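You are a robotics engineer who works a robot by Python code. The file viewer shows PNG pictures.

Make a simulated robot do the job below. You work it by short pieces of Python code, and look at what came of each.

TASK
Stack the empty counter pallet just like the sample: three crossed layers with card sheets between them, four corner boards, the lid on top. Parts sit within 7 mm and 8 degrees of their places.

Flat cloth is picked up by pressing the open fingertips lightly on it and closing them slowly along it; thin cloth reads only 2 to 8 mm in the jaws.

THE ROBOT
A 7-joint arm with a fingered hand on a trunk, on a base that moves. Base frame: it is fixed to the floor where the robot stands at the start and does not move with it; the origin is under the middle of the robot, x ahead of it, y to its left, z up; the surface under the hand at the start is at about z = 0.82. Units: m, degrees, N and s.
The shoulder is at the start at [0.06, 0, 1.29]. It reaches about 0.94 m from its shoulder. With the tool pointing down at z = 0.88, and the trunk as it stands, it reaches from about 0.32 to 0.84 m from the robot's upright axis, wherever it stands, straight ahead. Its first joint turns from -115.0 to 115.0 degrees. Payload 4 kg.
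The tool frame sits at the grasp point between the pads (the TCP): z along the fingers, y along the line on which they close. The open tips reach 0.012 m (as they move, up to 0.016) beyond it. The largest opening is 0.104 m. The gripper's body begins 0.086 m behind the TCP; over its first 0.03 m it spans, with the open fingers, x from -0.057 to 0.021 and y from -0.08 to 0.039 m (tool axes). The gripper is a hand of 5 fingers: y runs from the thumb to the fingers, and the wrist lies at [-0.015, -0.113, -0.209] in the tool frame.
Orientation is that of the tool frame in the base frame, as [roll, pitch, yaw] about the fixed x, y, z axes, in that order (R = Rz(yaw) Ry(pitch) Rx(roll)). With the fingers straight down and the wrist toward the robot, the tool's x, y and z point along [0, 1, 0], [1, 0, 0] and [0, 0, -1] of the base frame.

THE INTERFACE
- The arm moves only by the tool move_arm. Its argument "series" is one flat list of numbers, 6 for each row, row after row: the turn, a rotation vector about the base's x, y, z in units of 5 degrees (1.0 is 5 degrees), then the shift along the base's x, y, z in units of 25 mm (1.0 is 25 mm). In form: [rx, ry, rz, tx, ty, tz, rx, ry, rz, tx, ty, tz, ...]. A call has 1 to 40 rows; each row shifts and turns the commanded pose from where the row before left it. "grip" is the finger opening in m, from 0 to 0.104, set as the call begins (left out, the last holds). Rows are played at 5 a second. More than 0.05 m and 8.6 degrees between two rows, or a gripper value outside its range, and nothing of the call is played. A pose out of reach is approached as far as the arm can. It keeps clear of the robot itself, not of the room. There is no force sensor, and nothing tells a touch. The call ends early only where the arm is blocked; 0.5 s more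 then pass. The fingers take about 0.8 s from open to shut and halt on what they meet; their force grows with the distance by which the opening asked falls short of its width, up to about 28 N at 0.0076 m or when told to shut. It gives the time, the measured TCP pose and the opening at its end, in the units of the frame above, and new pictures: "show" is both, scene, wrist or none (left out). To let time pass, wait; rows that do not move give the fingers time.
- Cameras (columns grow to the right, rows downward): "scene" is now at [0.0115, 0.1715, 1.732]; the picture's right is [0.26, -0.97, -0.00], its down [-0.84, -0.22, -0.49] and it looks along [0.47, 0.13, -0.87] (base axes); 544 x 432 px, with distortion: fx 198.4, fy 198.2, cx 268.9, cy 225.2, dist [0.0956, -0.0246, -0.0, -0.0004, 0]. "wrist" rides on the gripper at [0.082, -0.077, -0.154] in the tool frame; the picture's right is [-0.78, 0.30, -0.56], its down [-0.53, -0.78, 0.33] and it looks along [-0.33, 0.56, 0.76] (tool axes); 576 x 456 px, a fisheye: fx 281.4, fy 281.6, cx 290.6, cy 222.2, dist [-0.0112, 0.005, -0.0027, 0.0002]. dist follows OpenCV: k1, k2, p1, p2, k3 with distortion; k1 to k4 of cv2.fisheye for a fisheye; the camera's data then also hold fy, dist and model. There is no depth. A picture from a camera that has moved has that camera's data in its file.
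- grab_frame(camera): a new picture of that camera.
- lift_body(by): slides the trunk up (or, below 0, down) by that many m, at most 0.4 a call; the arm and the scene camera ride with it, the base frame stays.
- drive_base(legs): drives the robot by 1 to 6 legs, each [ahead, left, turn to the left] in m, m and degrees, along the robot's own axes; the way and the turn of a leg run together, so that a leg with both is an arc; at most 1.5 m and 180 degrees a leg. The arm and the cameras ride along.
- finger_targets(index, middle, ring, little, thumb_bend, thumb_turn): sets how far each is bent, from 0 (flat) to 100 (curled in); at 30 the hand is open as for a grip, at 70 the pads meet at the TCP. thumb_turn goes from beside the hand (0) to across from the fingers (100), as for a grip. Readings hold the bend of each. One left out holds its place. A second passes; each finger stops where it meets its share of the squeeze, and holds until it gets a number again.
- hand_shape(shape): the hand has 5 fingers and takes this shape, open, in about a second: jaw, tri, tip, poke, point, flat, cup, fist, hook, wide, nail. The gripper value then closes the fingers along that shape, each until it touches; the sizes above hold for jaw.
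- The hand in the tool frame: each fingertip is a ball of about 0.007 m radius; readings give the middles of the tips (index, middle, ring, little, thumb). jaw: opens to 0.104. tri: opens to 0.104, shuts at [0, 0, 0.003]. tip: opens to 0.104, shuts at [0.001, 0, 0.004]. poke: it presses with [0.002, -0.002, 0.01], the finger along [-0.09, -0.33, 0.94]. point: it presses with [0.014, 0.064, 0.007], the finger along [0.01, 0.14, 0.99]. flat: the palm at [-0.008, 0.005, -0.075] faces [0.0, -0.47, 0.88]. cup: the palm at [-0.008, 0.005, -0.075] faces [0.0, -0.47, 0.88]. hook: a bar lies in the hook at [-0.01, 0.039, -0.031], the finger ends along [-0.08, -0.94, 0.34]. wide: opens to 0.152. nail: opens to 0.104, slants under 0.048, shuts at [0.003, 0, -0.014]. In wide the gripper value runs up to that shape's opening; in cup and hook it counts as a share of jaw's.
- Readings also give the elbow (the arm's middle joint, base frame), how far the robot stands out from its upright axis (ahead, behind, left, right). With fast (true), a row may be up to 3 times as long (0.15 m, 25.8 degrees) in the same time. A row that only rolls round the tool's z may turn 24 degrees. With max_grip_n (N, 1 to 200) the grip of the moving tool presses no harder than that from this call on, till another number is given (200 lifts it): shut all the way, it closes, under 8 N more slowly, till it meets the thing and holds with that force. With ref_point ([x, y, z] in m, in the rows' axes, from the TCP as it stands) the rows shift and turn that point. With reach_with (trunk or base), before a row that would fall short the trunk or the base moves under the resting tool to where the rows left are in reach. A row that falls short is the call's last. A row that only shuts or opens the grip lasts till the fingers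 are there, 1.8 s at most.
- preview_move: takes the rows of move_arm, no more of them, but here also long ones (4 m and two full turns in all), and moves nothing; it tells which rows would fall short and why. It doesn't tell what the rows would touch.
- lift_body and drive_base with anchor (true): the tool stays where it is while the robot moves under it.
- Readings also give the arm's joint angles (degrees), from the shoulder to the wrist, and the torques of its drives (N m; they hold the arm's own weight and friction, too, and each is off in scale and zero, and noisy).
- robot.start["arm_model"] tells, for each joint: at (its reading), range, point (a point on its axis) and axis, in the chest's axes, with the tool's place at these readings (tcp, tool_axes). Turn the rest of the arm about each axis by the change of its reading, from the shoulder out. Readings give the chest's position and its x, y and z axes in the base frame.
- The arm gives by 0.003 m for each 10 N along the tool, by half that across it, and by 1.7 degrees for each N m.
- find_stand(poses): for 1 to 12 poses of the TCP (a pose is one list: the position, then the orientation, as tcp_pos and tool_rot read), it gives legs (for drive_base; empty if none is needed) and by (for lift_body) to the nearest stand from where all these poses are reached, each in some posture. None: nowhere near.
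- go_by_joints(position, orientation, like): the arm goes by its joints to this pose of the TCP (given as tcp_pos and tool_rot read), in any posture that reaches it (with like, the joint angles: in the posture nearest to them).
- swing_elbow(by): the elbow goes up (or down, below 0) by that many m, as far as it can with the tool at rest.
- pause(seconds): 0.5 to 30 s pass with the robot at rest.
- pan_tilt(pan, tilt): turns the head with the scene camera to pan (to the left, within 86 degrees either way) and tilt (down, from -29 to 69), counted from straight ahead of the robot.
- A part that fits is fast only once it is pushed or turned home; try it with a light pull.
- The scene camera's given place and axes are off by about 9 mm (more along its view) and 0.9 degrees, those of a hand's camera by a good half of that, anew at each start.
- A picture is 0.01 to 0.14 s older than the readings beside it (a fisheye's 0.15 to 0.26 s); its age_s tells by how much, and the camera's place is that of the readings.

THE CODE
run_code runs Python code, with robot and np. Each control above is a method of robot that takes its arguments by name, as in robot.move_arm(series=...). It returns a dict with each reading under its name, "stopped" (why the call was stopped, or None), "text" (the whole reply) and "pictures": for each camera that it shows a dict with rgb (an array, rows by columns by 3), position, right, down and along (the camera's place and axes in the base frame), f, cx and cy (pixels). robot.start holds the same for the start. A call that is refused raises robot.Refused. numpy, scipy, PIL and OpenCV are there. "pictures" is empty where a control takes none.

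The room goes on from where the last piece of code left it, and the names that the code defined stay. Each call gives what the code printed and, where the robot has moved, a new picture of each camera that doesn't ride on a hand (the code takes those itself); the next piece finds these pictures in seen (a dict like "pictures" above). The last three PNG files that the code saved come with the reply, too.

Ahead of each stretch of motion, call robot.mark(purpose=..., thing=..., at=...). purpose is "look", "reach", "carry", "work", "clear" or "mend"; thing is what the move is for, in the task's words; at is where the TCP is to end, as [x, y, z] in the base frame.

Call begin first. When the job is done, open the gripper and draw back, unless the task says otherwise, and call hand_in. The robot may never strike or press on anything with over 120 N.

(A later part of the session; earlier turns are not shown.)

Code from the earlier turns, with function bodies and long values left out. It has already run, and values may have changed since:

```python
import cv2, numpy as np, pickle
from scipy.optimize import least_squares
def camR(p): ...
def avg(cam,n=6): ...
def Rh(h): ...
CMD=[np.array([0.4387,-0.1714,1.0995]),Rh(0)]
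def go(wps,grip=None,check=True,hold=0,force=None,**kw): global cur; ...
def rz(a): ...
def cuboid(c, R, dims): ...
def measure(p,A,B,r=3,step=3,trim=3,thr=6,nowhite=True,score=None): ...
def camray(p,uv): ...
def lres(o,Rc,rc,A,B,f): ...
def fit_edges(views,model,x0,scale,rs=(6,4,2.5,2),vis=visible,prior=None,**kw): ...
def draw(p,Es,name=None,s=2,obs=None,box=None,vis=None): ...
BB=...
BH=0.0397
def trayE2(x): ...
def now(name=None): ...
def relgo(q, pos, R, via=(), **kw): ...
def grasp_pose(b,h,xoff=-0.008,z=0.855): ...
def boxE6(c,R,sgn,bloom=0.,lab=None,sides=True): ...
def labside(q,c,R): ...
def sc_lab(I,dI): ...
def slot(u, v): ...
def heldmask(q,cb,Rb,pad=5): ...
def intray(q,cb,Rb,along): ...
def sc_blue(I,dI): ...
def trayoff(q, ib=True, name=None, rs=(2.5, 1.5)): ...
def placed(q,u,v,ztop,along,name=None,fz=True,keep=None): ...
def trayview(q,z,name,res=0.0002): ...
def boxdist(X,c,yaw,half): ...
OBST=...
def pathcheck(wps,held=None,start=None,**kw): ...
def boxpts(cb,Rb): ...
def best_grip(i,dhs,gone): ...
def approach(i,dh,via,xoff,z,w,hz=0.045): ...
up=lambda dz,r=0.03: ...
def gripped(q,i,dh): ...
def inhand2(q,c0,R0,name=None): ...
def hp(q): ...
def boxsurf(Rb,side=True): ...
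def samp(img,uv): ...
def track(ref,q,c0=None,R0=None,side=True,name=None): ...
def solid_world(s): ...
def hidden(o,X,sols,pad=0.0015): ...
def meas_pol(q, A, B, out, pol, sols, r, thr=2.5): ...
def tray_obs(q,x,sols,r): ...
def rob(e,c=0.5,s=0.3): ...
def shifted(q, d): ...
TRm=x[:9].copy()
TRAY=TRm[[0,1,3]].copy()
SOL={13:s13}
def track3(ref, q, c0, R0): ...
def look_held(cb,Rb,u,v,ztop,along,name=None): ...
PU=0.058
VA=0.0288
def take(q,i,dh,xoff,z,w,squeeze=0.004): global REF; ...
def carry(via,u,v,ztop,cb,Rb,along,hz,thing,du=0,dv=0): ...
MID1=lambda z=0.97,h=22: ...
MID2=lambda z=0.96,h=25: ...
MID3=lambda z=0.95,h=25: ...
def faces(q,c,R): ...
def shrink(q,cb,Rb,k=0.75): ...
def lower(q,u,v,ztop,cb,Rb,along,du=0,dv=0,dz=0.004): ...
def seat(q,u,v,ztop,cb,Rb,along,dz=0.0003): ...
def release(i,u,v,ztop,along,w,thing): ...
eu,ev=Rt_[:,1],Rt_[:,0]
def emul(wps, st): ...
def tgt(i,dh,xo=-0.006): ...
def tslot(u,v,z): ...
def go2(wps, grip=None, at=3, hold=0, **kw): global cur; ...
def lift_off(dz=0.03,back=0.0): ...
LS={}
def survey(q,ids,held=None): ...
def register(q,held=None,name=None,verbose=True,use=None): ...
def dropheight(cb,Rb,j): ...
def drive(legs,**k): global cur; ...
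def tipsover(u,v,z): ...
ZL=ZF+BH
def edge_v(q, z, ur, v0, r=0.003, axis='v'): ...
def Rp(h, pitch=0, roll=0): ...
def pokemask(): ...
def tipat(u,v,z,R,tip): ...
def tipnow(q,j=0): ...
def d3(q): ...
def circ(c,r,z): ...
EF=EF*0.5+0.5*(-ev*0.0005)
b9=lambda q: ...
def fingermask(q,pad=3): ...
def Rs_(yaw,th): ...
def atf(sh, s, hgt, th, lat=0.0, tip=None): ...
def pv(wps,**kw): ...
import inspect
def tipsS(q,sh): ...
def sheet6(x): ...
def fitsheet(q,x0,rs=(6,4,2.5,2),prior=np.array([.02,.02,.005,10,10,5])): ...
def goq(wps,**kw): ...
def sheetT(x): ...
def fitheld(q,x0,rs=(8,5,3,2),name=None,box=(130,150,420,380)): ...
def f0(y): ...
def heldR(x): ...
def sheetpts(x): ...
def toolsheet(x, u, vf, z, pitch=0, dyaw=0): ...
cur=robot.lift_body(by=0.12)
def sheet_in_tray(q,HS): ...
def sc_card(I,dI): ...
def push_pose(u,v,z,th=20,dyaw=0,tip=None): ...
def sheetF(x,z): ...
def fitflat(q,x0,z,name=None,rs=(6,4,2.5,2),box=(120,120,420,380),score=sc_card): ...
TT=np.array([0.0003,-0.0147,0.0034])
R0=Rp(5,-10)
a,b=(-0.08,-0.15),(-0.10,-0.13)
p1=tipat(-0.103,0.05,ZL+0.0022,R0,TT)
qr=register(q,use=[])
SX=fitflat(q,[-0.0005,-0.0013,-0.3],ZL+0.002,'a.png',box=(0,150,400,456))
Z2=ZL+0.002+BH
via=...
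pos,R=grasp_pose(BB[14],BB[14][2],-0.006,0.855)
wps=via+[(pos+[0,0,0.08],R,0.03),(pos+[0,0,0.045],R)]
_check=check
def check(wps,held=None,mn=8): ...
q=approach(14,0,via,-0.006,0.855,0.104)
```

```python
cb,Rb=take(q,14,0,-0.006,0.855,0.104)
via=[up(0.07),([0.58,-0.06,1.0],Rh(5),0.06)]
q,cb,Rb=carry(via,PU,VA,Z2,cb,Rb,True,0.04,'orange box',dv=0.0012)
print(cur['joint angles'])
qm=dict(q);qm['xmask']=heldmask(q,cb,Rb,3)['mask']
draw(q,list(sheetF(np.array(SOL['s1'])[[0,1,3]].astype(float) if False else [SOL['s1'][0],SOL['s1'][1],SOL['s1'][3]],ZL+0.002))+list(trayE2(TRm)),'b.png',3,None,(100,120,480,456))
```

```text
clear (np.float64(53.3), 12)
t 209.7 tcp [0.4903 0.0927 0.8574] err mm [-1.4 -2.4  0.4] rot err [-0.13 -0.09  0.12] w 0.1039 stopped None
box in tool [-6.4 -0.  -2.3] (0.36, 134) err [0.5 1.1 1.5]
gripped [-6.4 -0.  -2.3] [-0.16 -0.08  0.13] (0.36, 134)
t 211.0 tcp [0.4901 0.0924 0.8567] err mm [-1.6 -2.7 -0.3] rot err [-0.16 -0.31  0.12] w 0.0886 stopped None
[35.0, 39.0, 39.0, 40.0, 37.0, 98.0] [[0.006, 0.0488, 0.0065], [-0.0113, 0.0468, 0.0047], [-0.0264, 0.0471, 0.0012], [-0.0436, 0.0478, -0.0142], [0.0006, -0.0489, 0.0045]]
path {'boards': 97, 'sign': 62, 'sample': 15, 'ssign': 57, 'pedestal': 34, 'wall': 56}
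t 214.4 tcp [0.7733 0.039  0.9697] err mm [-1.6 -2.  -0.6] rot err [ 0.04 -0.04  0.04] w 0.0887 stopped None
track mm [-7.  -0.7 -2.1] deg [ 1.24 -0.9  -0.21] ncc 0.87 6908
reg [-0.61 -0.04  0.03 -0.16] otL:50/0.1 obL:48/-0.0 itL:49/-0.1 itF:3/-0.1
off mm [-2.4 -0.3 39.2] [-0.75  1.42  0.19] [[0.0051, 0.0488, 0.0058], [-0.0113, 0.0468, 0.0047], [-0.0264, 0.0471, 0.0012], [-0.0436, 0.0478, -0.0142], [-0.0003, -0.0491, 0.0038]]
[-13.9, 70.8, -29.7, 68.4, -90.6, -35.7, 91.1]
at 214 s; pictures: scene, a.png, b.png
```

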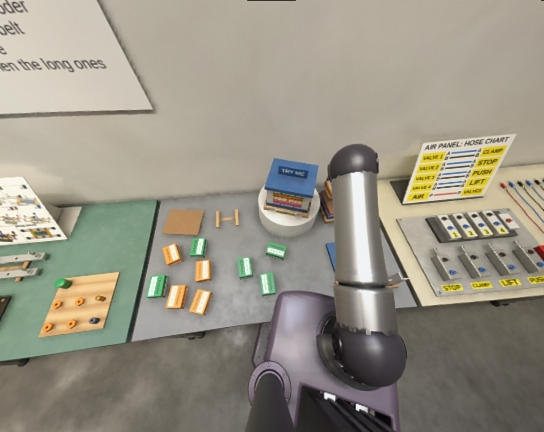

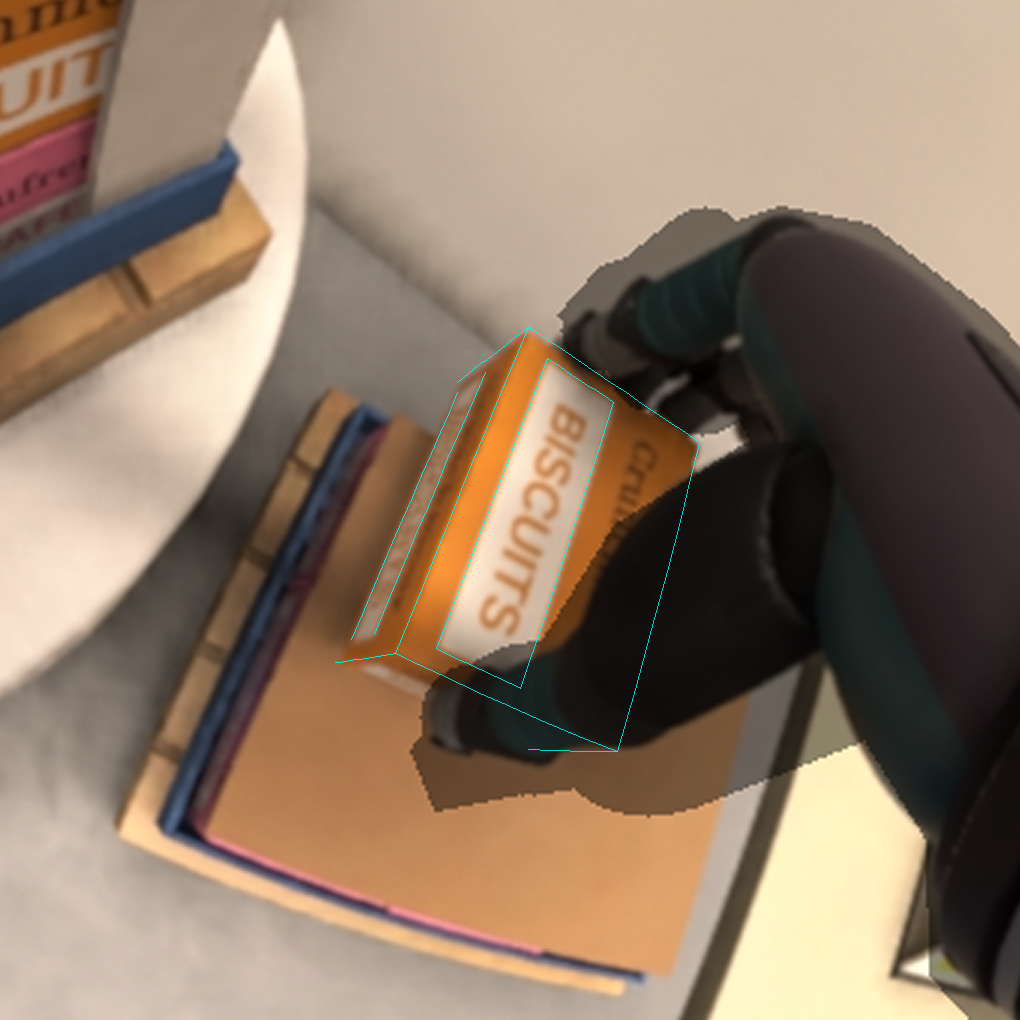

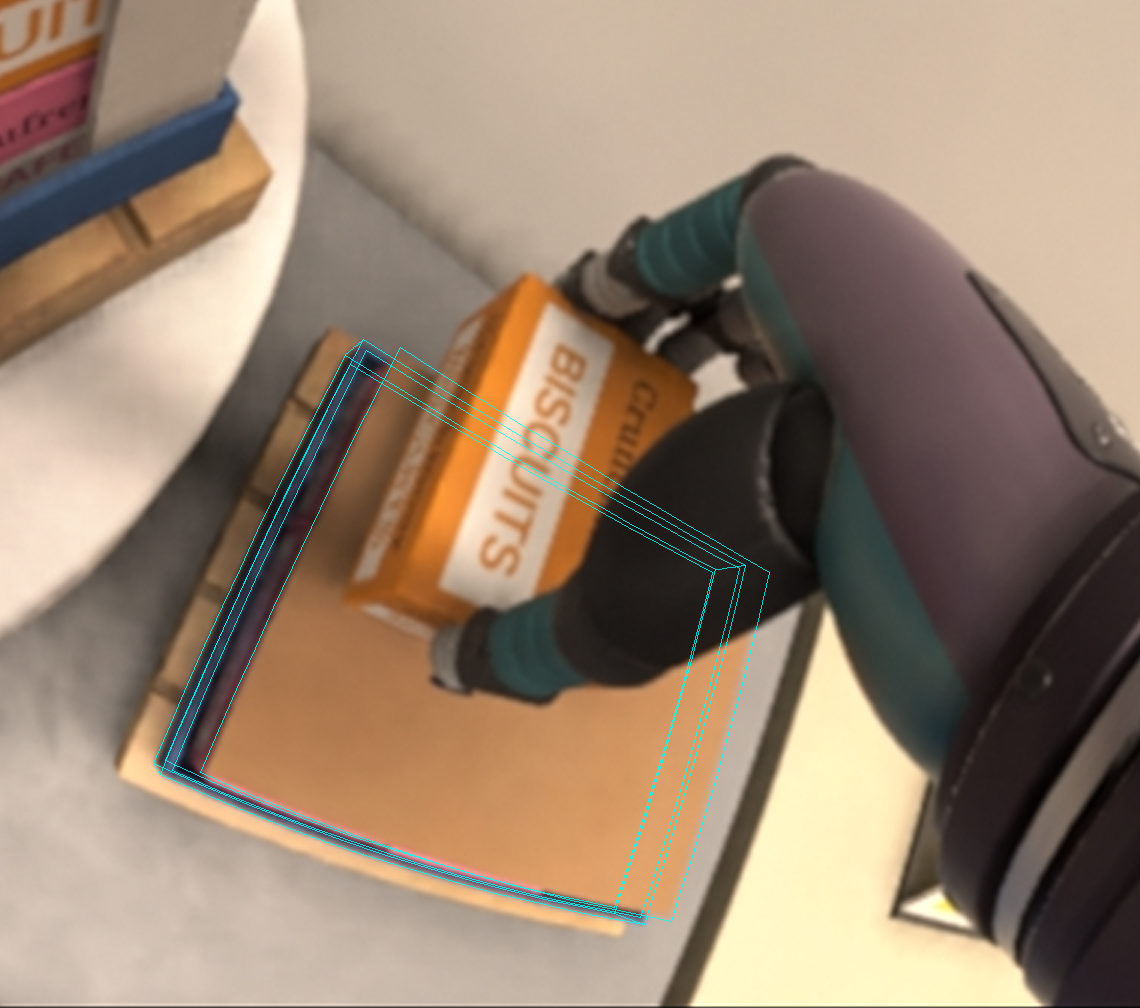

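```python
p=avg('wrist',6);q['rgb']=p['rgb'];q['f32']=p['rgb'].astype(np.float32)
def fitflat2(q,x0,z,held=None,name=None,rs=(4,2.5,2),score=sc_card,size=False):
    qm=dict(q);qm['mask']=fingermask(q) if held is None else heldmask(q,*held,3)['mask']*fingermask(q)
    mod=lambda x:cuboid(np.r_[slot(x[0],x[1]),z],rz(TRAY[2]+x[2]),(x[3],x[4],0.002))[:4]
    s=0.01 if size else 1e-6
    x,obs,e=fit_edges([qm],mod,np.r_[x0[:3],SW],[.001,.001,1,.001,.001],rs=rs,vis=lambda p,e:True,score=score,prior=np.array([.02,.02,10,s,s]))
    E=mod(x);print('sheet u,v mm',np.round(x[:2]*1000,1),'yaw %.2f res %.2f'%(x[2],e),np.round(x[3:]*1000,1),[(k,len(uv),round(float(np.median(lres(p_['position'],camR(p_),rc,E[k][0],E[k][1],p_['f']))),2)) for p_,k,rc,uv in obs])
    return x
SW=[0.1445,0.1745]
a=fitflat2(q,[0.001,-0.0005,-0.76],ZL+0.002,(cb,Rb),size=True);a=fitflat2(q,[0.001,-0.0005,-0.76],ZL+0.002,(cb,Rb))
trayview(q,ZL+0.002,'a.png')
print('front sheet',[edge_v(q,ZL+0.002,ur,-0.0715,0.002) for ur in ((0.06,0.08),(-0.02,0.02),(-0.08,-0.06))],'back',edge_v(q,ZL+0.002,(0.072,0.083),0.072,0.004))
print('left',[edge_v(q,ZL+0.002,ur,0.087,0.003,'u') for ur in ((-0.065,-0.04),(0.04,0.065))],'right',edge_v(q,ZL+0.002,(-0.065,-0.04),-0.087,0.004,'u'))
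```

```text
sheet u,v mm [ 2.1 -0.7] yaw -0.28 res 0.12 [142.9 172.6] [(0, 49, -0.04), (1, 52, -0.02), (2, 19, -0.03), (3, 2, -0.01)]
sheet u,v mm [1.2 0. ] yaw -0.33 res 0.18 [144.5 174.5] [(0, 49, -0.05), (1, 52, -0.04), (2, 19, -1.16), (3, 2, -1.5)]
front sheet [np.float64(-73.4), np.float64(-73.5), np.float64(-72.6)] back 71.1
left [np.float64(88.6), np.float64(88.2)] right -84.0
at 214 s; pictures: a.png
```

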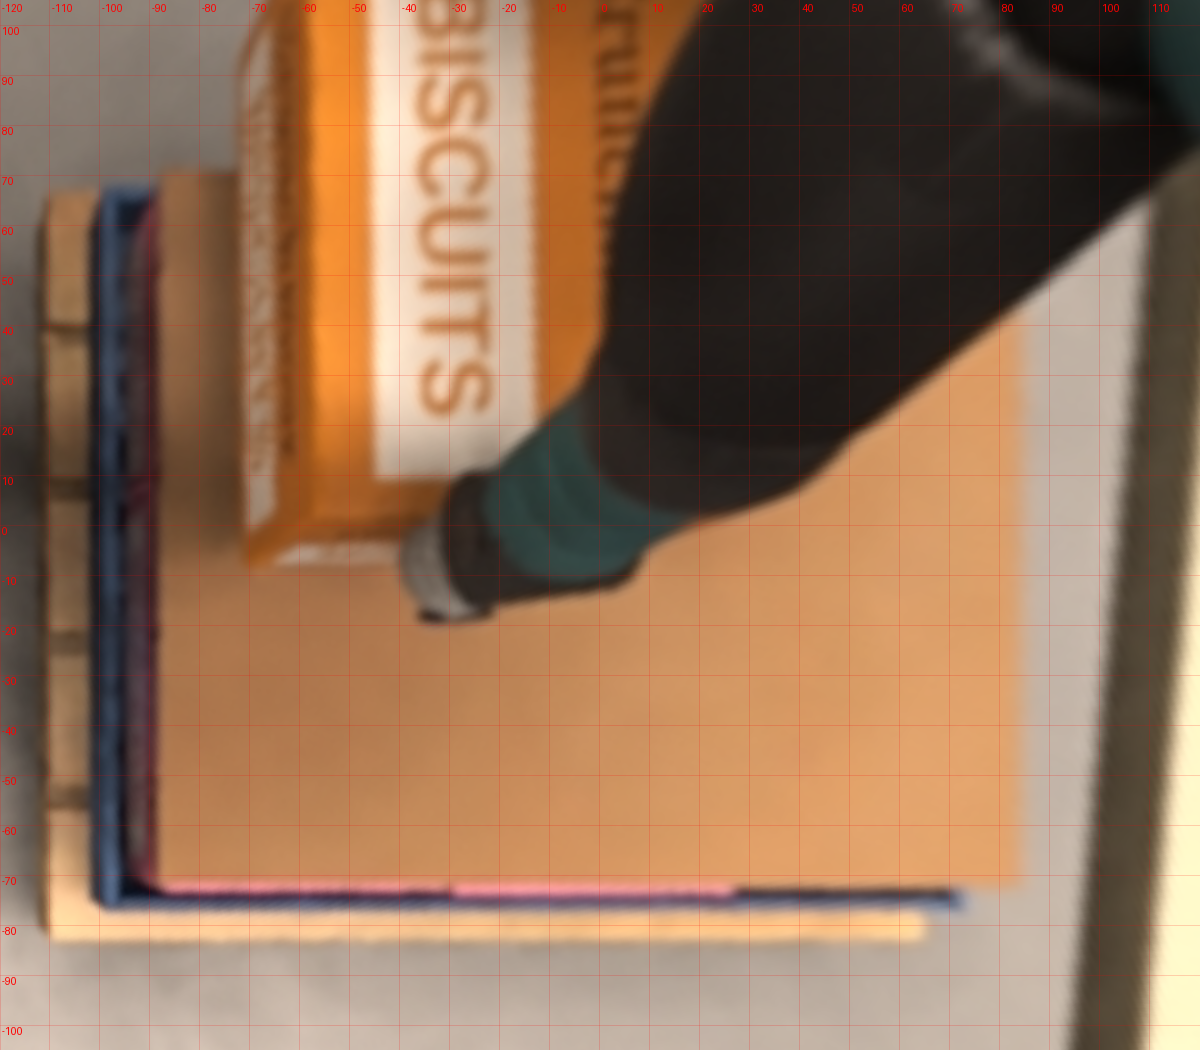

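```python
SW=[0.143,0.1728];SOL['s1']=(0.002,-0.0006,ZL+0.002,-0.3,(SW[0],SW[1],0.002));SHT=['s1']
def vis_measure(q,A,B,sols,r,**kw):
    t=np.linspace(0,1,41);X=A+(B-A)*t[:,None];v_=~hidden(q['position'],X+[0,0,0.0005],sols);res=[];i=0
    while i<41:
        if v_[i]:
            j=i
            while j<40 and v_[j+1]: j+=1
            if j>i+2: res.append(measure(q,X[i],X[j],r=r,**kw))
            i=j
        i+=1
    return np.concatenate(res) if res else np.zeros((0,2))
def register(q,held=None,name=None,verbose=True,use=None):
    qm=dict(q);qm['mask']=fingermask(q) if held is None or held[0] is None else heldmask(q,*held,3)['mask']*fingermask(q)
    if 'xmask' in q: qm['mask']=qm['mask']*q['xmask']
    sols=[solid_world(s) for s in SOL.values()];d=np.zeros(4);E=list(trayE2(TRm));nT=len(E);nm=[e[4]+'LFRB'[k%4] for k,e in enumerate(E)];LE=[];SE=[]
    ztop=max([s[2] for s in SOL.values()]+[0])
    for i,sg in LS.items():
        if SOL[i][2]>ztop-0.001 and (use is None or i in use):
            c,R,_=solid_world(SOL[i])
            for e in boxE6(c,R,sg,0.0002,sides=False)[8:]: LE.append(len(E));E.append(e);nm.append('b%s'%i)
    if SHT and SOL[SHT[-1]][2]>ztop-0.045:
        for k,e in enumerate(cuboid(*solid_world(SOL[SHT[-1]]))[:4]): SE.append(len(E));E.append(e);nm.append('s'+'LFRB'[k])
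    so2=[solid_world(s) for k,s in SOL.items() if SHT and s[2]>SOL[SHT[-1]][2]+0.01]
    for r in (3,2,1.5):
        p=shifted(qm,d);obs=tray_obs(p,TRm,sols,r)
        for k in LE:
            uv=measure(p,E[k][0],E[k][1],r=r,nowhite=False,score=sc_lab,thr=8)
            if len(uv)>2: obs.append((p,k,camray(p,uv),uv))
        for k in SE:
            uv=vis_measure(p,E[k][0],E[k][1],so2,r,score=sc_card)
            if len(uv)>4: obs.append((p,k,camray(p,uv),uv))
        def f(d):
            p=shifted(qm,d);return np.concatenate([rob(lres(p['position'],camR(p),rc,E[k][0],E[k][1],p['f']),s=0.3 if k<nT else (0.7 if k in SE else 0.5)) for _,k,rc,uv in obs]+[d/[.001,.001,.0006,.15]])
        d=least_squares(f,d,x_scale=[.001,.001,.001,.1]).x
    p=shifted(q,d)
    if verbose: print('reg',np.round(d*[1e3,1e3,1e3,1],2),' '.join('%s:%d/%.1f'%(nm[k],len(uv),np.median(lres(p['position'],camR(p),rc,E[k][0],E[k][1],p['f']))) for _,k,rc,uv in obs))
    if name: draw(p,E,name,3,obs,(80,80,480,450))
    return p
q=register(now(),(cb,Rb))
cb,Rb=shrink(q,cb,Rb)
q,cb,Rb,off=lower(q,PU,VA,Z2,cb,Rb,True,dv=0.0012,dz=0.004)
```

```text
reg [-0.61  0.99  0.09 -0.2 ] otL:50/0.1 obL:48/-0.0 itL:49/-0.1 itF:24/1.3 sL:49/-0.1 sF:52/-1.0 sR:19/-0.1
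slip mm,deg [ 0.04 -0.01  0.03] ncc 0.86
t 215.5 tcp [0.7738 0.0408 0.9355] err mm [-0.5 -2.5  0.4] rot err [-0.28 -0.4  -0.24] w 0.0887 stopped None
slip mm,deg [-0.01 -0.    0.02] ncc 0.87
reg [0.16 0.72 0.01 0.02] otL:57/0.0 obL:54/0.0 itL:53/-0.1 itF:28/0.1 sL:29/0.1 sF:56/-0.5 sR:25/-0.1
off mm [-0.7  0.3  5.1] [-0.42 -0.12 -0.07]
at 216 s; pictures: scene
```

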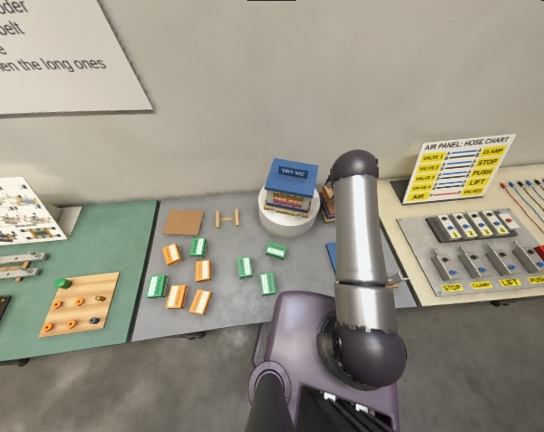

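```python
SOL['s1']=(0.002,-0.0002,ZL+0.002,-0.3,(0.1424,SW[1],0.002))
q,cb,Rb,off=seat(q,PU,VA+0.001,Z2,cb,Rb,True)
if abs(off[:2]).max()<0.002 and off[2]<0.002:
    q=release(14,PU,VA,Z2,True,0.100,'orange box');LS[14]=labside(q,*solid_world(SOL[14])[:2])
```

```text
t 216.9 tcp [0.7725 0.0424 0.9303] err mm [-2.1 -1.8 -0.1] rot err [-0.02 -0.29 -0.31] w 0.0887 stopped None
slip mm,deg [-0.14  0.06 -0.02] ncc 0.89
reg [-1.06  0.96 -0.    0.04] otL:59/0.1 obL:54/0.1 itL:54/-0.1 itF:31/-0.0 sL:22/-0.1 sF:57/0.5 sR:26/0.0
off mm [-0.4 -0.5 -0.3] [ 0.21 -0.14 -0.02]
t 218.7 tcp [0.774  0.0409 0.9289] err mm [-0.6 -3.3 -1.5] rot err [-0.11 -0.34 -0.31] w 0.0979 stopped None
[33.0, 32.0, 32.0, 32.0, 33.0, 97.0] [[0.0055, 0.0547, 0.0041], [-0.0109, 0.0568, 0.0034], [-0.0275, 0.0567, 0.0007], [-0.0429, 0.056, -0.0182], [-0.0004, -0.0578, 0.0017]]
reg [-0.18  0.96  0.01  0.03] otL:59/-0.0 obL:55/0.1 itL:56/-0.1 itF:26/0.0 sL:57/0.4 sF:6/1.4 sR:25/0.1 sB:6/-0.4
placed: du 0.3 dv -0.8 dz -0.0 dyaw 0.23 (0.18, 137)
at 219 s; pictures: scene, a.png
```

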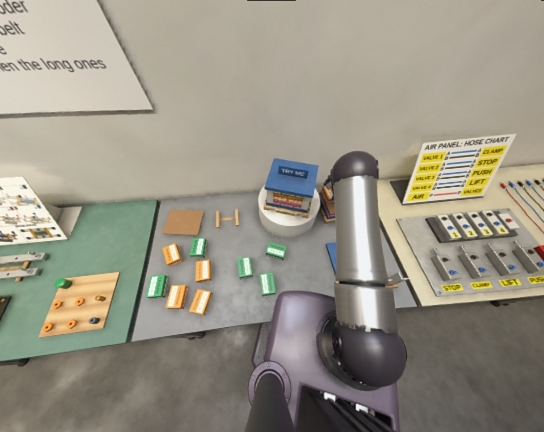

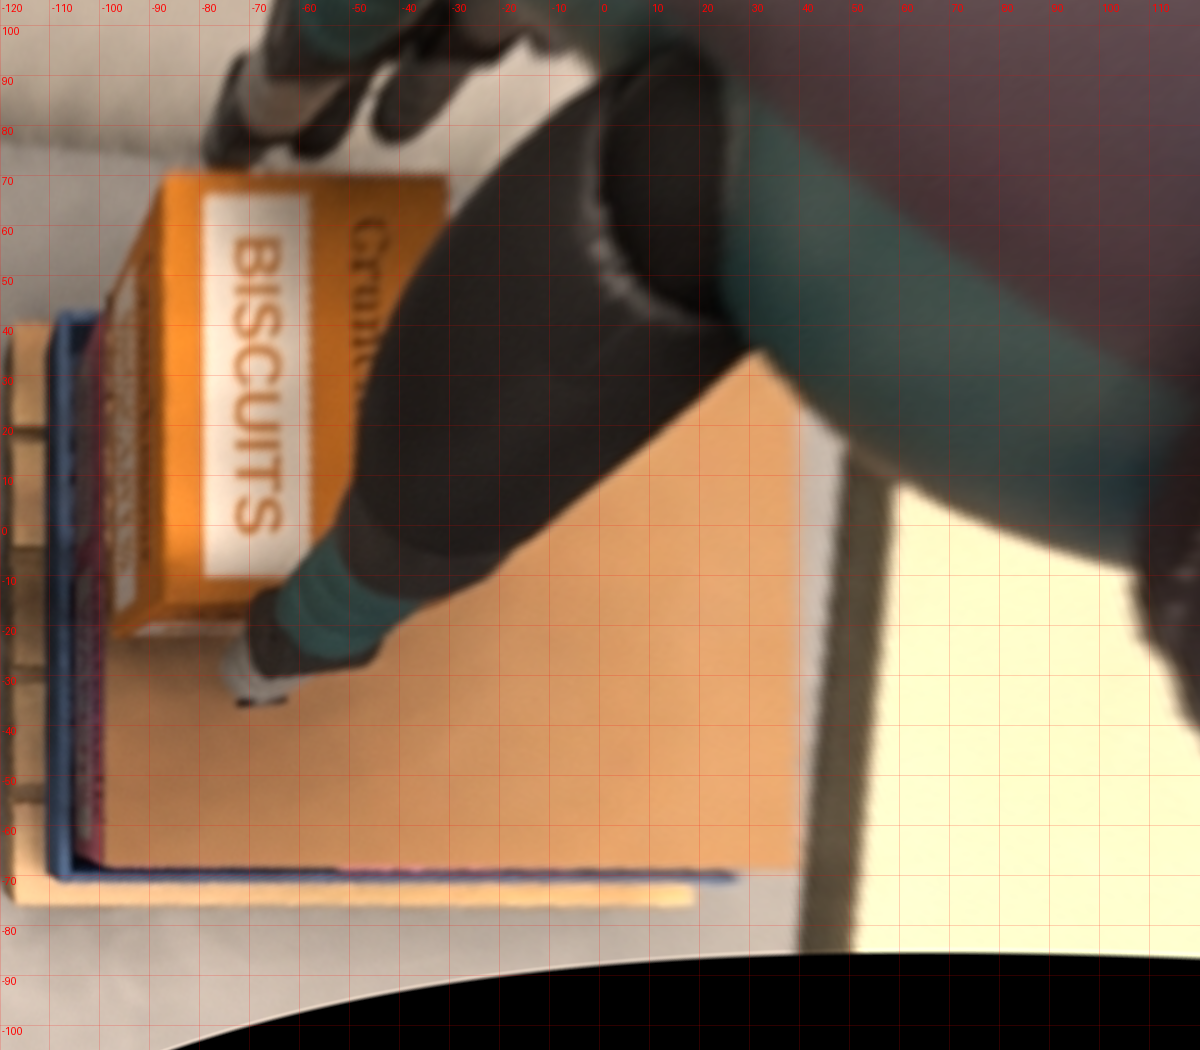

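```python
SW=[0.1424,0.1728]
def sheet_now(q,key):
    s=SOL[key];qm=dict(q);qm['mask']=fingermask(q);so2=[solid_world(v) for k,v in SOL.items() if v[2]>s[2]+0.01];x=np.array([s[0],s[1],s[3]]);x0=x.copy()
    mod=lambda x:cuboid(np.r_[slot(x[0],x[1]),s[2]],rz(TRAY[2]+x[2]),(SW[0],SW[1],0.002))[:4]
    for r in (5,3,2):
        obs=[(k,vis_measure(qm,e[0],e[1],so2,r,score=sc_card)) for k,e in enumerate(mod(x))];obs=[(k,camray(q,uv)) for k,uv in obs if len(uv)>3]
        f=lambda y:np.concatenate([lres(q['position'],camR(q),rc,mod(y)[k][0],mod(y)[k][1],q['f']) for k,rc in obs]+[(y-x0)/[.003,.003,2]])
        x=least_squares(f,x,x_scale=[.001,.001,1],loss='cauchy',f_scale=0.6).x
    print('sheet',np.round(x*[1000,1000,1],2),[('LFRB'[k],len(rc),round(float(np.median(lres(q['position'],camR(q),rc,mod(x)[k][0],mod(x)[k][1],q['f']))),2)) for k,rc in obs])
    SOL[key]=(x[0],x[1],s[2],x[2],(SW[0],SW[1],0.002))
sheet_now(q,'s1')
```

```text
sheet [ 2.21 -1.94 -0.26] [('L', 34, 0.1), ('F', 57, -0.01), ('R', 26, 0.21)]
at 219 s; pictures: none, as the robot has not moved
```

```python
def out_via(): return [up(0.05),([0.60,-0.05,1.0],Rh(22),0.08)]
via=out_via()+[MID2(0.97,22),MID3(0.95,15)]
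q=approach(1,0,via,-0.006,0.855,0.104);print(cur['joint angles'])
cb,Rb=take(q,1,0,-0.006,0.855,0.104)
```

```text
path {'boards': 91, 'sign': 93, 'sample': 13, 'ssign': 57, 'pedestal': 24, 'wall': 55}
t 225.8 tcp [0.1292 0.4848 0.8989] err mm [-3.2 -2.6 -1.1] rot err [-0.18 -0.41 -0.15] w 0.097 stopped None
box 1 [0.1326 0.4799 2.8519] [ 0.4 -1.5] (0.15, 137)
[-87.5, 69.3, 18.9, 87.6, 107.0, -59.0, -27.9]
clear (np.float64(19.6), 5)
t 227.3 tcp [0.1339 0.486  0.8557] err mm [-1.6 -2.9 -1. ] rot err [-0.09 -0.16 -0.31] w 0.097 stopped None
box in tool [-5.1 -1.5 -3.8] (0.14, 110) err [0.9 0.1 0.1]
gripped [-5.1 -1.5 -3.8] [-0.22 -0.11 -0.11] (0.15, 110)
t 229.5 tcp [0.1338 0.4862 0.8558] err mm [-1.7 -2.7 -0.9] rot err [ 0.01 -0.05 -0.31] w 0.0841 stopped None
[38.0, 38.0, 38.0, 40.0, 37.0, 98.0] [[0.0054, 0.0493, 0.0038], [-0.0104, 0.0494, 0.0046], [-0.0264, 0.049, 0.0006], [-0.0435, 0.0473, -0.0143], [0.0004, -0.0503, 0.0036]]
at 230 s; pictures: scene, b.png
```

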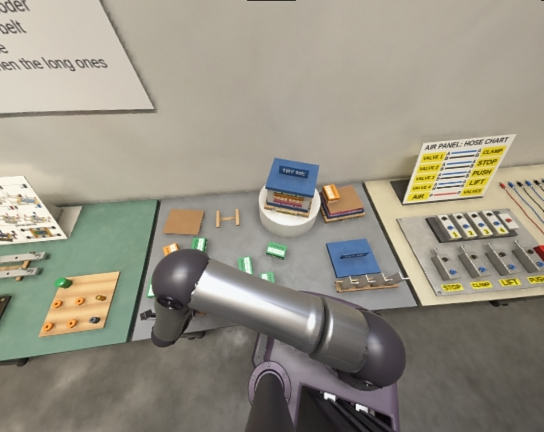

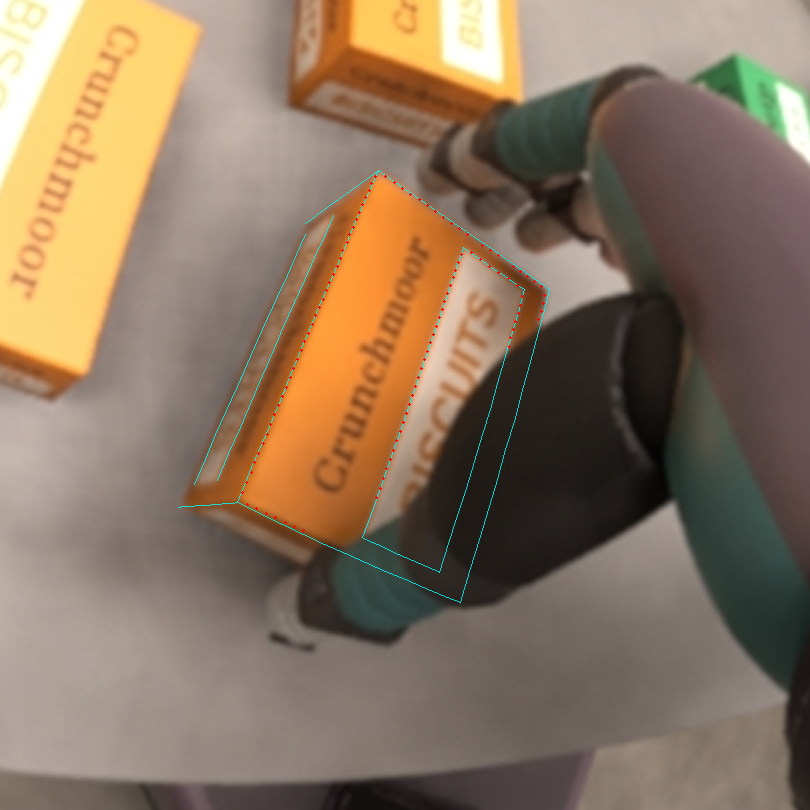

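```python
def in_via(h3=15): return [up(0.075),MID3(0.96,h3),MID2(0.98,22),([0.58,-0.05,1.01],Rh(24),0.08)]
q,cb,Rb=carry(in_via(),-0.0002,VA,Z2,cb,Rb,True,0.048,'orange box',du=-0.002,dv=0.0012)
cb,Rb=shrink(q,cb,Rb)
q,cb,Rb,off=lower(q,-0.0002,VA,Z2,cb,Rb,True,du=-0.003,dv=0.0012,dz=0.005)
```

```text
path {'boards': 91, 'sign': 85, 'sample': 32, 'ssign': 114, 'pedestal': 34, 'wall': 50}
t 236.4 tcp [ 0.8011 -0.0173  0.9778] err mm [-2.5 -3.8  1. ] rot err [ 0.18 -0.16 -0.22] w 0.0852 stopped None
track mm [-5.3 -1.3 -3.6] deg [-0.64  0.34  0.15] ncc 0.87 6959
reg [ 0.43  1.32  0.12 -0.05] itL:46/0.0 itF:3/0.2 b14:6/-0.3 b14:29/-0.2 b14:7/-0.3 b14:28/0.0 sL:18/0.5 sF:60/0.0 sR:17/0.0
off mm [-4.4 -0.5 49. ] [ 0.52 -0.61 -0.57] [[0.0063, 0.0472, 0.0039], [-0.0106, 0.0472, 0.0034], [-0.028, 0.0467, 0.0002], [-0.0423, 0.0431, -0.0132], [0.0002, -0.05, 0.0039]]
slip mm,deg [0.02 0.01 0.04] ncc 0.95
t 238.1 tcp [ 0.8031 -0.0151  0.9331] err mm [-1.4 -3.5  0.3] rot err [-0.03 -0.17 -0.14] w 0.0818 stopped None
slip mm,deg [-0.36 -0.13 -0.1 ] ncc 0.95
reg [ 0.61  0.06  0.29 -0.  ] itL:58/0.0 b14:8/-0.3 b14:35/-0.3 b14:10/-0.3 b14:34/-0.2 sL:22/0.5 sF:70/0.1 sR:18/0.2
off mm [-2.9  0.8  4.5] [-0.21  0.12  0.29]
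at 238 s; pictures: scene, a.png
```

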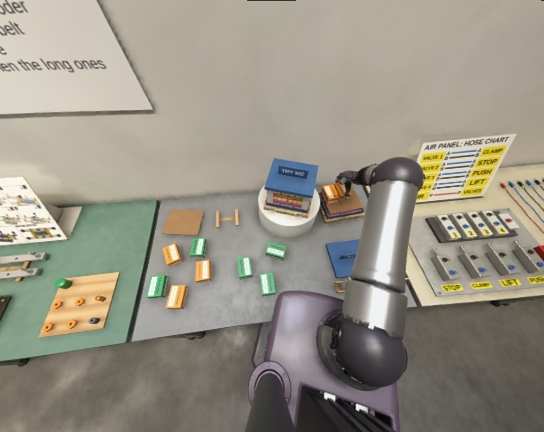

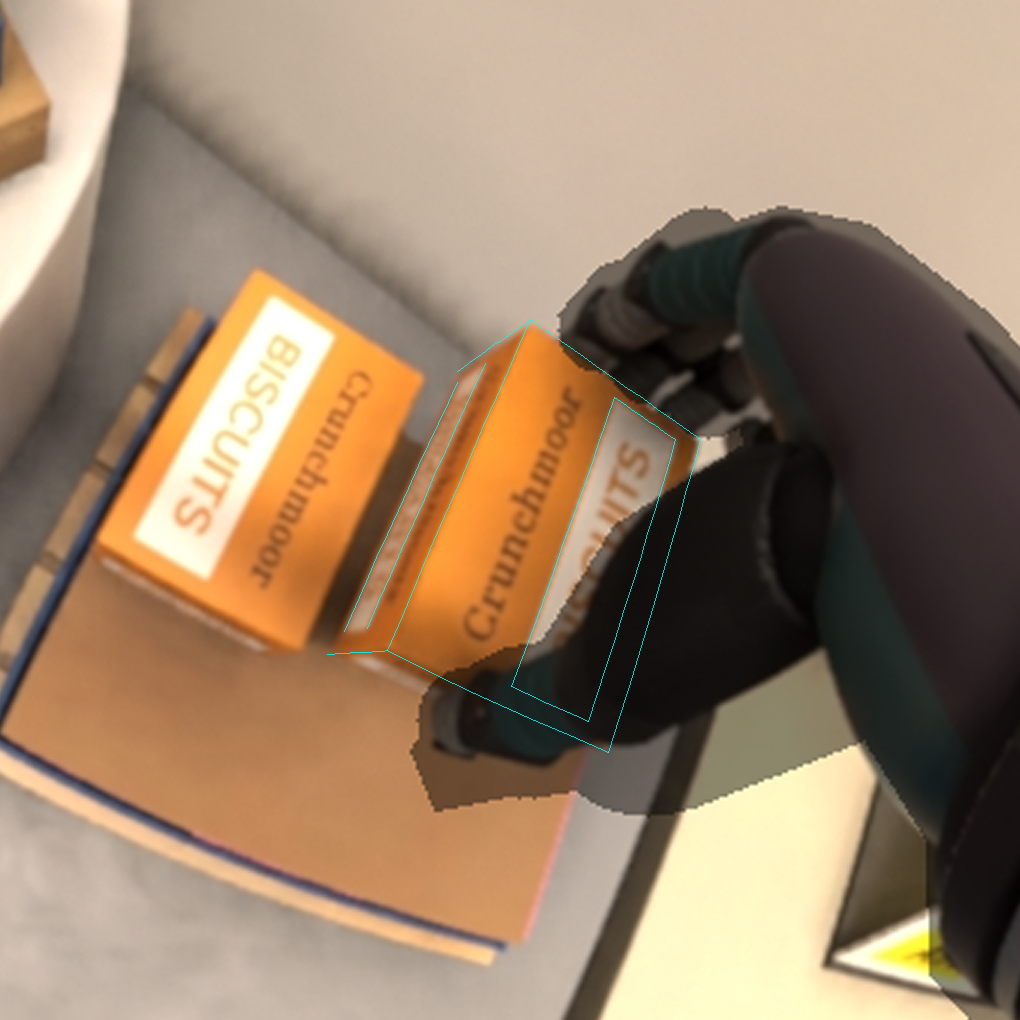

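```python
q,cb,Rb,off=seat(q,0.0001,VA+0.0008,Z2,cb,Rb,True,dz=0.0012)
if abs(off[:2]).max()<0.002 and off[2]<0.003:
    q=release(1,0,VA,Z2,True,0.100,'orange box');LS[1]=labside(q,*solid_world(SOL[1])[:2]);sheet_now(q,'s1')
```

```text
t 239.4 tcp [ 0.8006 -0.011   0.9306] err mm [-2.5 -2.2  1.1] rot err [ 0.08  0.02 -0.45] w 0.0833 stopped None
slip mm,deg [0.38 0.62 0.48] ncc 0.94
reg [-0.57  0.47  0.14  0.05] itL:59/-0.1 b14:8/-0.2 b14:35/-0.1 b14:10/-0.3 b14:35/-0.2 sL:23/0.5 sF:70/0.5 sR:18/0.2
off mm [ 0.4 -0.6  1.5] [ 0.25  0.15 -0.71]
t 240.7 tcp [ 0.8007 -0.0108  0.9304] err mm [-2.4 -2.   0.9] rot err [-0.01  0.2  -0.35] w 0.0993 stopped None
[32.0, 32.0, 32.0, 34.0, 33.0, 98.0] [[0.0061, 0.0558, 0.0029], [-0.0111, 0.0571, 0.0042], [-0.0283, 0.0579, 0.0002], [-0.043, 0.0539, -0.0163], [-0.0004, -0.058, 0.0021]]
reg [-0.47  0.81  0.33  0.03] itL:59/-0.1 b14:8/-0.3 b14:35/-0.1 b14:10/-0.3 b14:35/-0.3 sL:23/0.5 sF:70/0.4 sR:15/0.5 sB:5/-0.5
placed: du -0.3 dv 1.0 dz -0.0 dyaw -0.50 (0.23, 105)
sheet [ 2.55 -2.23 -0.15] [('L', 24, 0.22), ('F', 70, 0.01), ('R', 15, 0.69)]
at 241 s; pictures: scene, a.png
```

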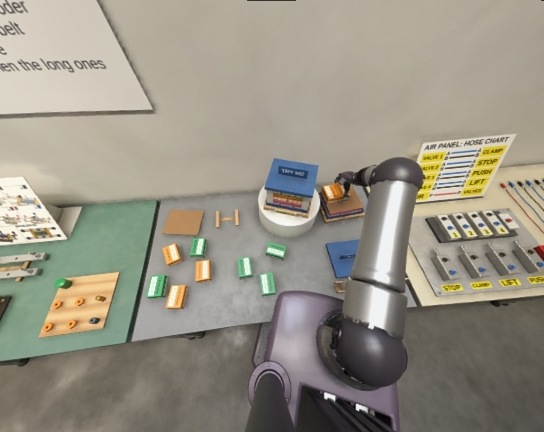

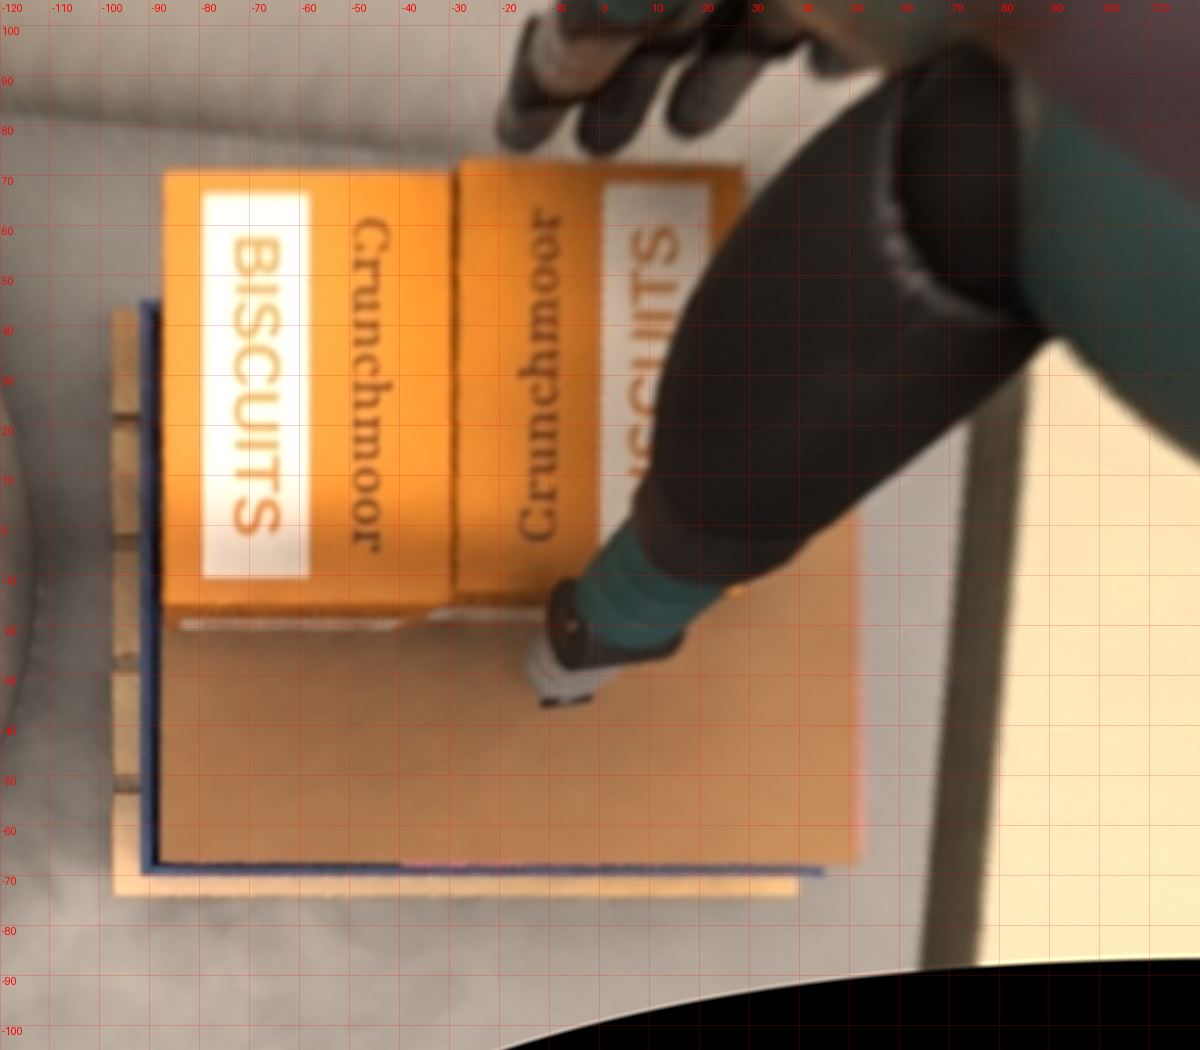

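```python
via=out_via()+[MID2(0.97,22),MID3(0.95,18)]
q=approach(0,0,via,-0.006,0.855,0.104)
cb,Rb=take(q,0,0,-0.006,0.855,0.104)
UT=-0.0584
q,cb,Rb=carry(in_via(18),UT,VA,Z2,cb,Rb,True,0.048,'orange box',du=-0.001,dv=0.002)
```

```text
path {'boards': 91, 'sign': 93, 'sample': 25, 'ssign': 109, 'pedestal': 24, 'wall': 47}
t 247.3 tcp [0.1258 0.5862 0.901 ] err mm [-3.  -3.4  1. ] rot err [-0.04 -0.22 -0.19] w 0.0999 stopped None
box 0 [ 0.1281  0.5849 14.07  ] [-1.9  1.2] (0.22, 152)
clear (np.float64(36.8), 5)
t 248.6 tcp [0.1276 0.5899 0.8552] err mm [-2.4 -3.5  0.6] rot err [-0.28 -0.36  0.02] w 0.0999 stopped None
box in tool [-4.8 -2.1 -3.6] (0.2, 140) err [ 1.5 -1.4  0.2]
gripped [-4.8 -2.1 -3.6] [0.13 0.24 0.09] (0.21, 140)
t 249.8 tcp [0.1279 0.5896 0.855 ] err mm [-2.1 -3.8  0.4] rot err [-0.25 -0.46  0.02] w 0.09 stopped None
[38.0, 38.0, 39.0, 41.0, 34.0, 98.0] [[0.0061, 0.0482, 0.0039], [-0.011, 0.049, 0.0036], [-0.0279, 0.0494, -0.0001], [-0.0431, 0.0484, -0.014], [0.0002, -0.0461, 0.0053]]
path {'boards': 91, 'sign': 85, 'sample': 32, 'ssign': 127, 'pedestal': 34, 'wall': 44}
t 256.4 tcp [ 0.8287 -0.0683  0.9779] err mm [-1.6 -3.9  1. ] rot err [-0.11 -0.14 -0.32] w 0.0881 stopped None
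track mm [-4.2  0.9 -4.7] deg [1.72 1.44 0.76] ncc 0.81 6919
reg [-0.82  1.31 -0.36 -0.08] b14:6/-0.1 b14:29/0.2 b14:7/0.0 b14:29/-0.1 b1:6/-0.0 b1:28/0.0 b1:7/0.3 b1:28/0.2 sF:65/0.4 sR:17/1.0
off mm [-3.7  3.4 49.9] [ 1.01  1.55 -1.06] [[0.0056, 0.0475, 0.0047], [-0.0103, 0.0489, 0.0044], [-0.0287, 0.0476, -0.0001], [-0.0428, 0.0476, -0.0135], [-0.0003, -0.048, 0.004]]
at 256 s; pictures: scene, b.png, a.png
```

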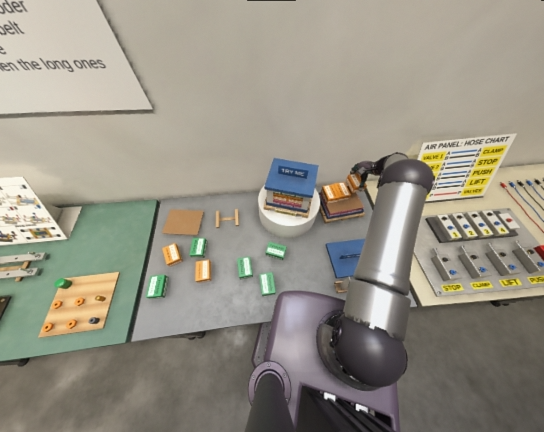

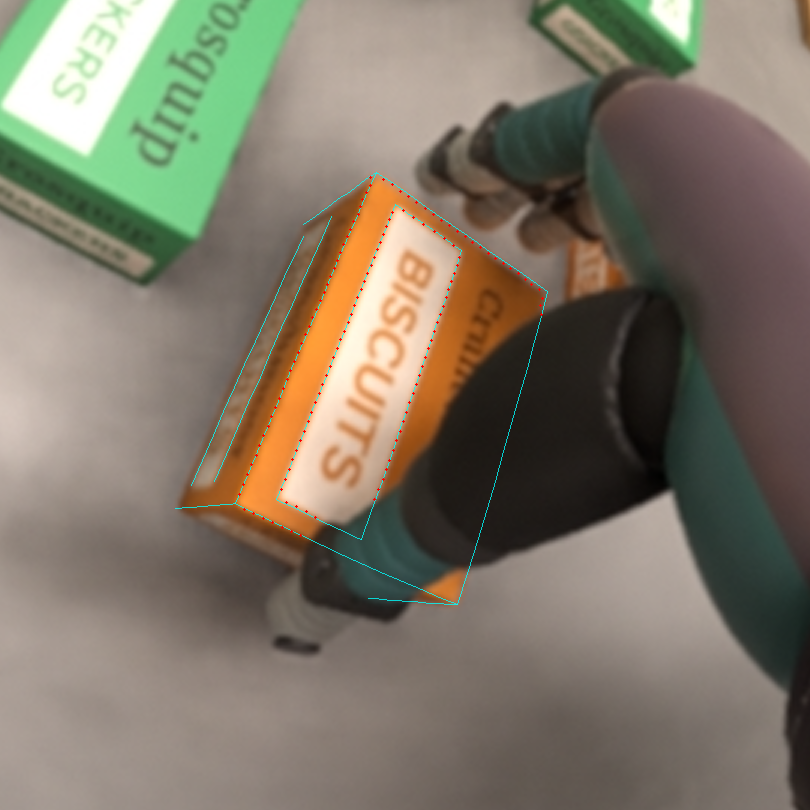

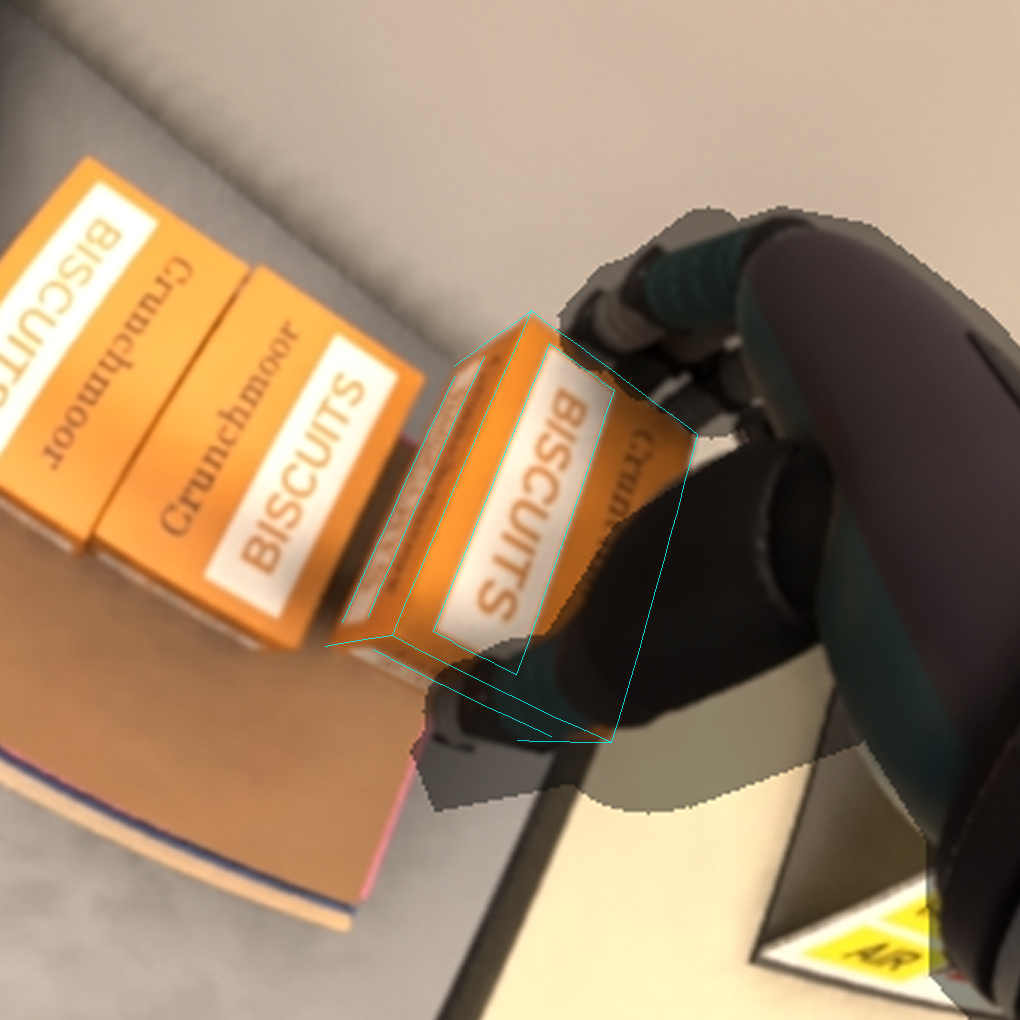

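```python
cb,Rb=shrink(q,cb,Rb)
q,cb,Rb,off=lower(q,UT,VA,Z2,cb,Rb,True,du=-0.003,dv=0.0005,dz=0.005)
assert abs(off[0]+0.003)<0.0025 and abs(off[1])<0.003
q,cb,Rb,off=seat(q,UT+0.0002,VA+0.0003,Z2,cb,Rb,True,dz=0.0012)
if abs(off[:2]).max()<0.0016 and off[2]<0.003:
    q=release(0,-PU,VA,Z2,True,0.100,'orange box');LS[0]=labside(q,*solid_world(SOL[0])[:2])
```

```text
slip mm,deg [-0.02  0.01  0.04] ncc 0.86
t 257.7 tcp [ 0.8253 -0.0687  0.9315] err mm [-2.2 -3.6 -0.4] rot err [-0.21 -0.13 -0.01] w 0.0881 stopped None
slip mm,deg [-0.03 -0.   -0.  ] ncc 0.85
reg [-0.41 -0.28  1.7  -0.02] itF:24/-0.1 b14:7/-0.5 b14:34/-0.1 b14:9/0.0 b14:34/0.0 b1:7/0.3 b1:4/0.1 b1:8/0.4 b1:33/-0.1 sL:23/0.0 sF:80/0.2 sR:13/0.7
off mm [-2.  -1.1  5.2] [-0.08  0.05  0.33]
t 258.5 tcp [ 0.8247 -0.0661  0.9282] err mm [-3.  -3.6  0.2] rot err [-0.39 -0.17 -0.18] w 0.088 stopped None
slip mm,deg [ 0.    0.01 -0.02] ncc 0.86
reg [-0.1   0.2   1.09  0.04] itF:10/0.0 b14:7/-0.6 b14:35/-0.2 b14:9/-0.1 b14:35/-0.1 b1:7/0.5 b1:8/0.4 b1:33/-0.1 sL:23/0.3 sF:81/0.1 sR:14/0.6
off mm [-0.5 -0.5  1.7] [-0.07  0.08 -0.1 ]
t 259.6 tcp [ 0.8247 -0.0658  0.9282] err mm [-3.  -3.3  0.2] rot err [-0.35 -0.26 -0.17] w 0.0994 stopped None
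[32.0, 32.0, 32.0, 34.0, 32.0, 97.0] [[0.0061, 0.0566, 0.0028], [-0.0113, 0.0571, 0.0042], [-0.028, 0.0573, 0.0001], [-0.0414, 0.0526, -0.0177], [-0.0005, -0.0566, 0.0021]]
reg [ 0.12  0.21 -0.01 -0.07] itF:6/0.0 b14:7/-0.1 b14:35/-0.1 b14:10/0.0 b14:35/0.2 b1:7/-0.0 b1:33/0.1 b1:10/0.5 b1:34/-0.1 sL:23/0.4 sF:81/0.2 sR:13/1.0 sB:5/-0.3
placed: du -0.6 dv 0.1 dz -0.0 dyaw 0.14 (0.2, 132)
at 260 s; pictures: scene, a.png
```

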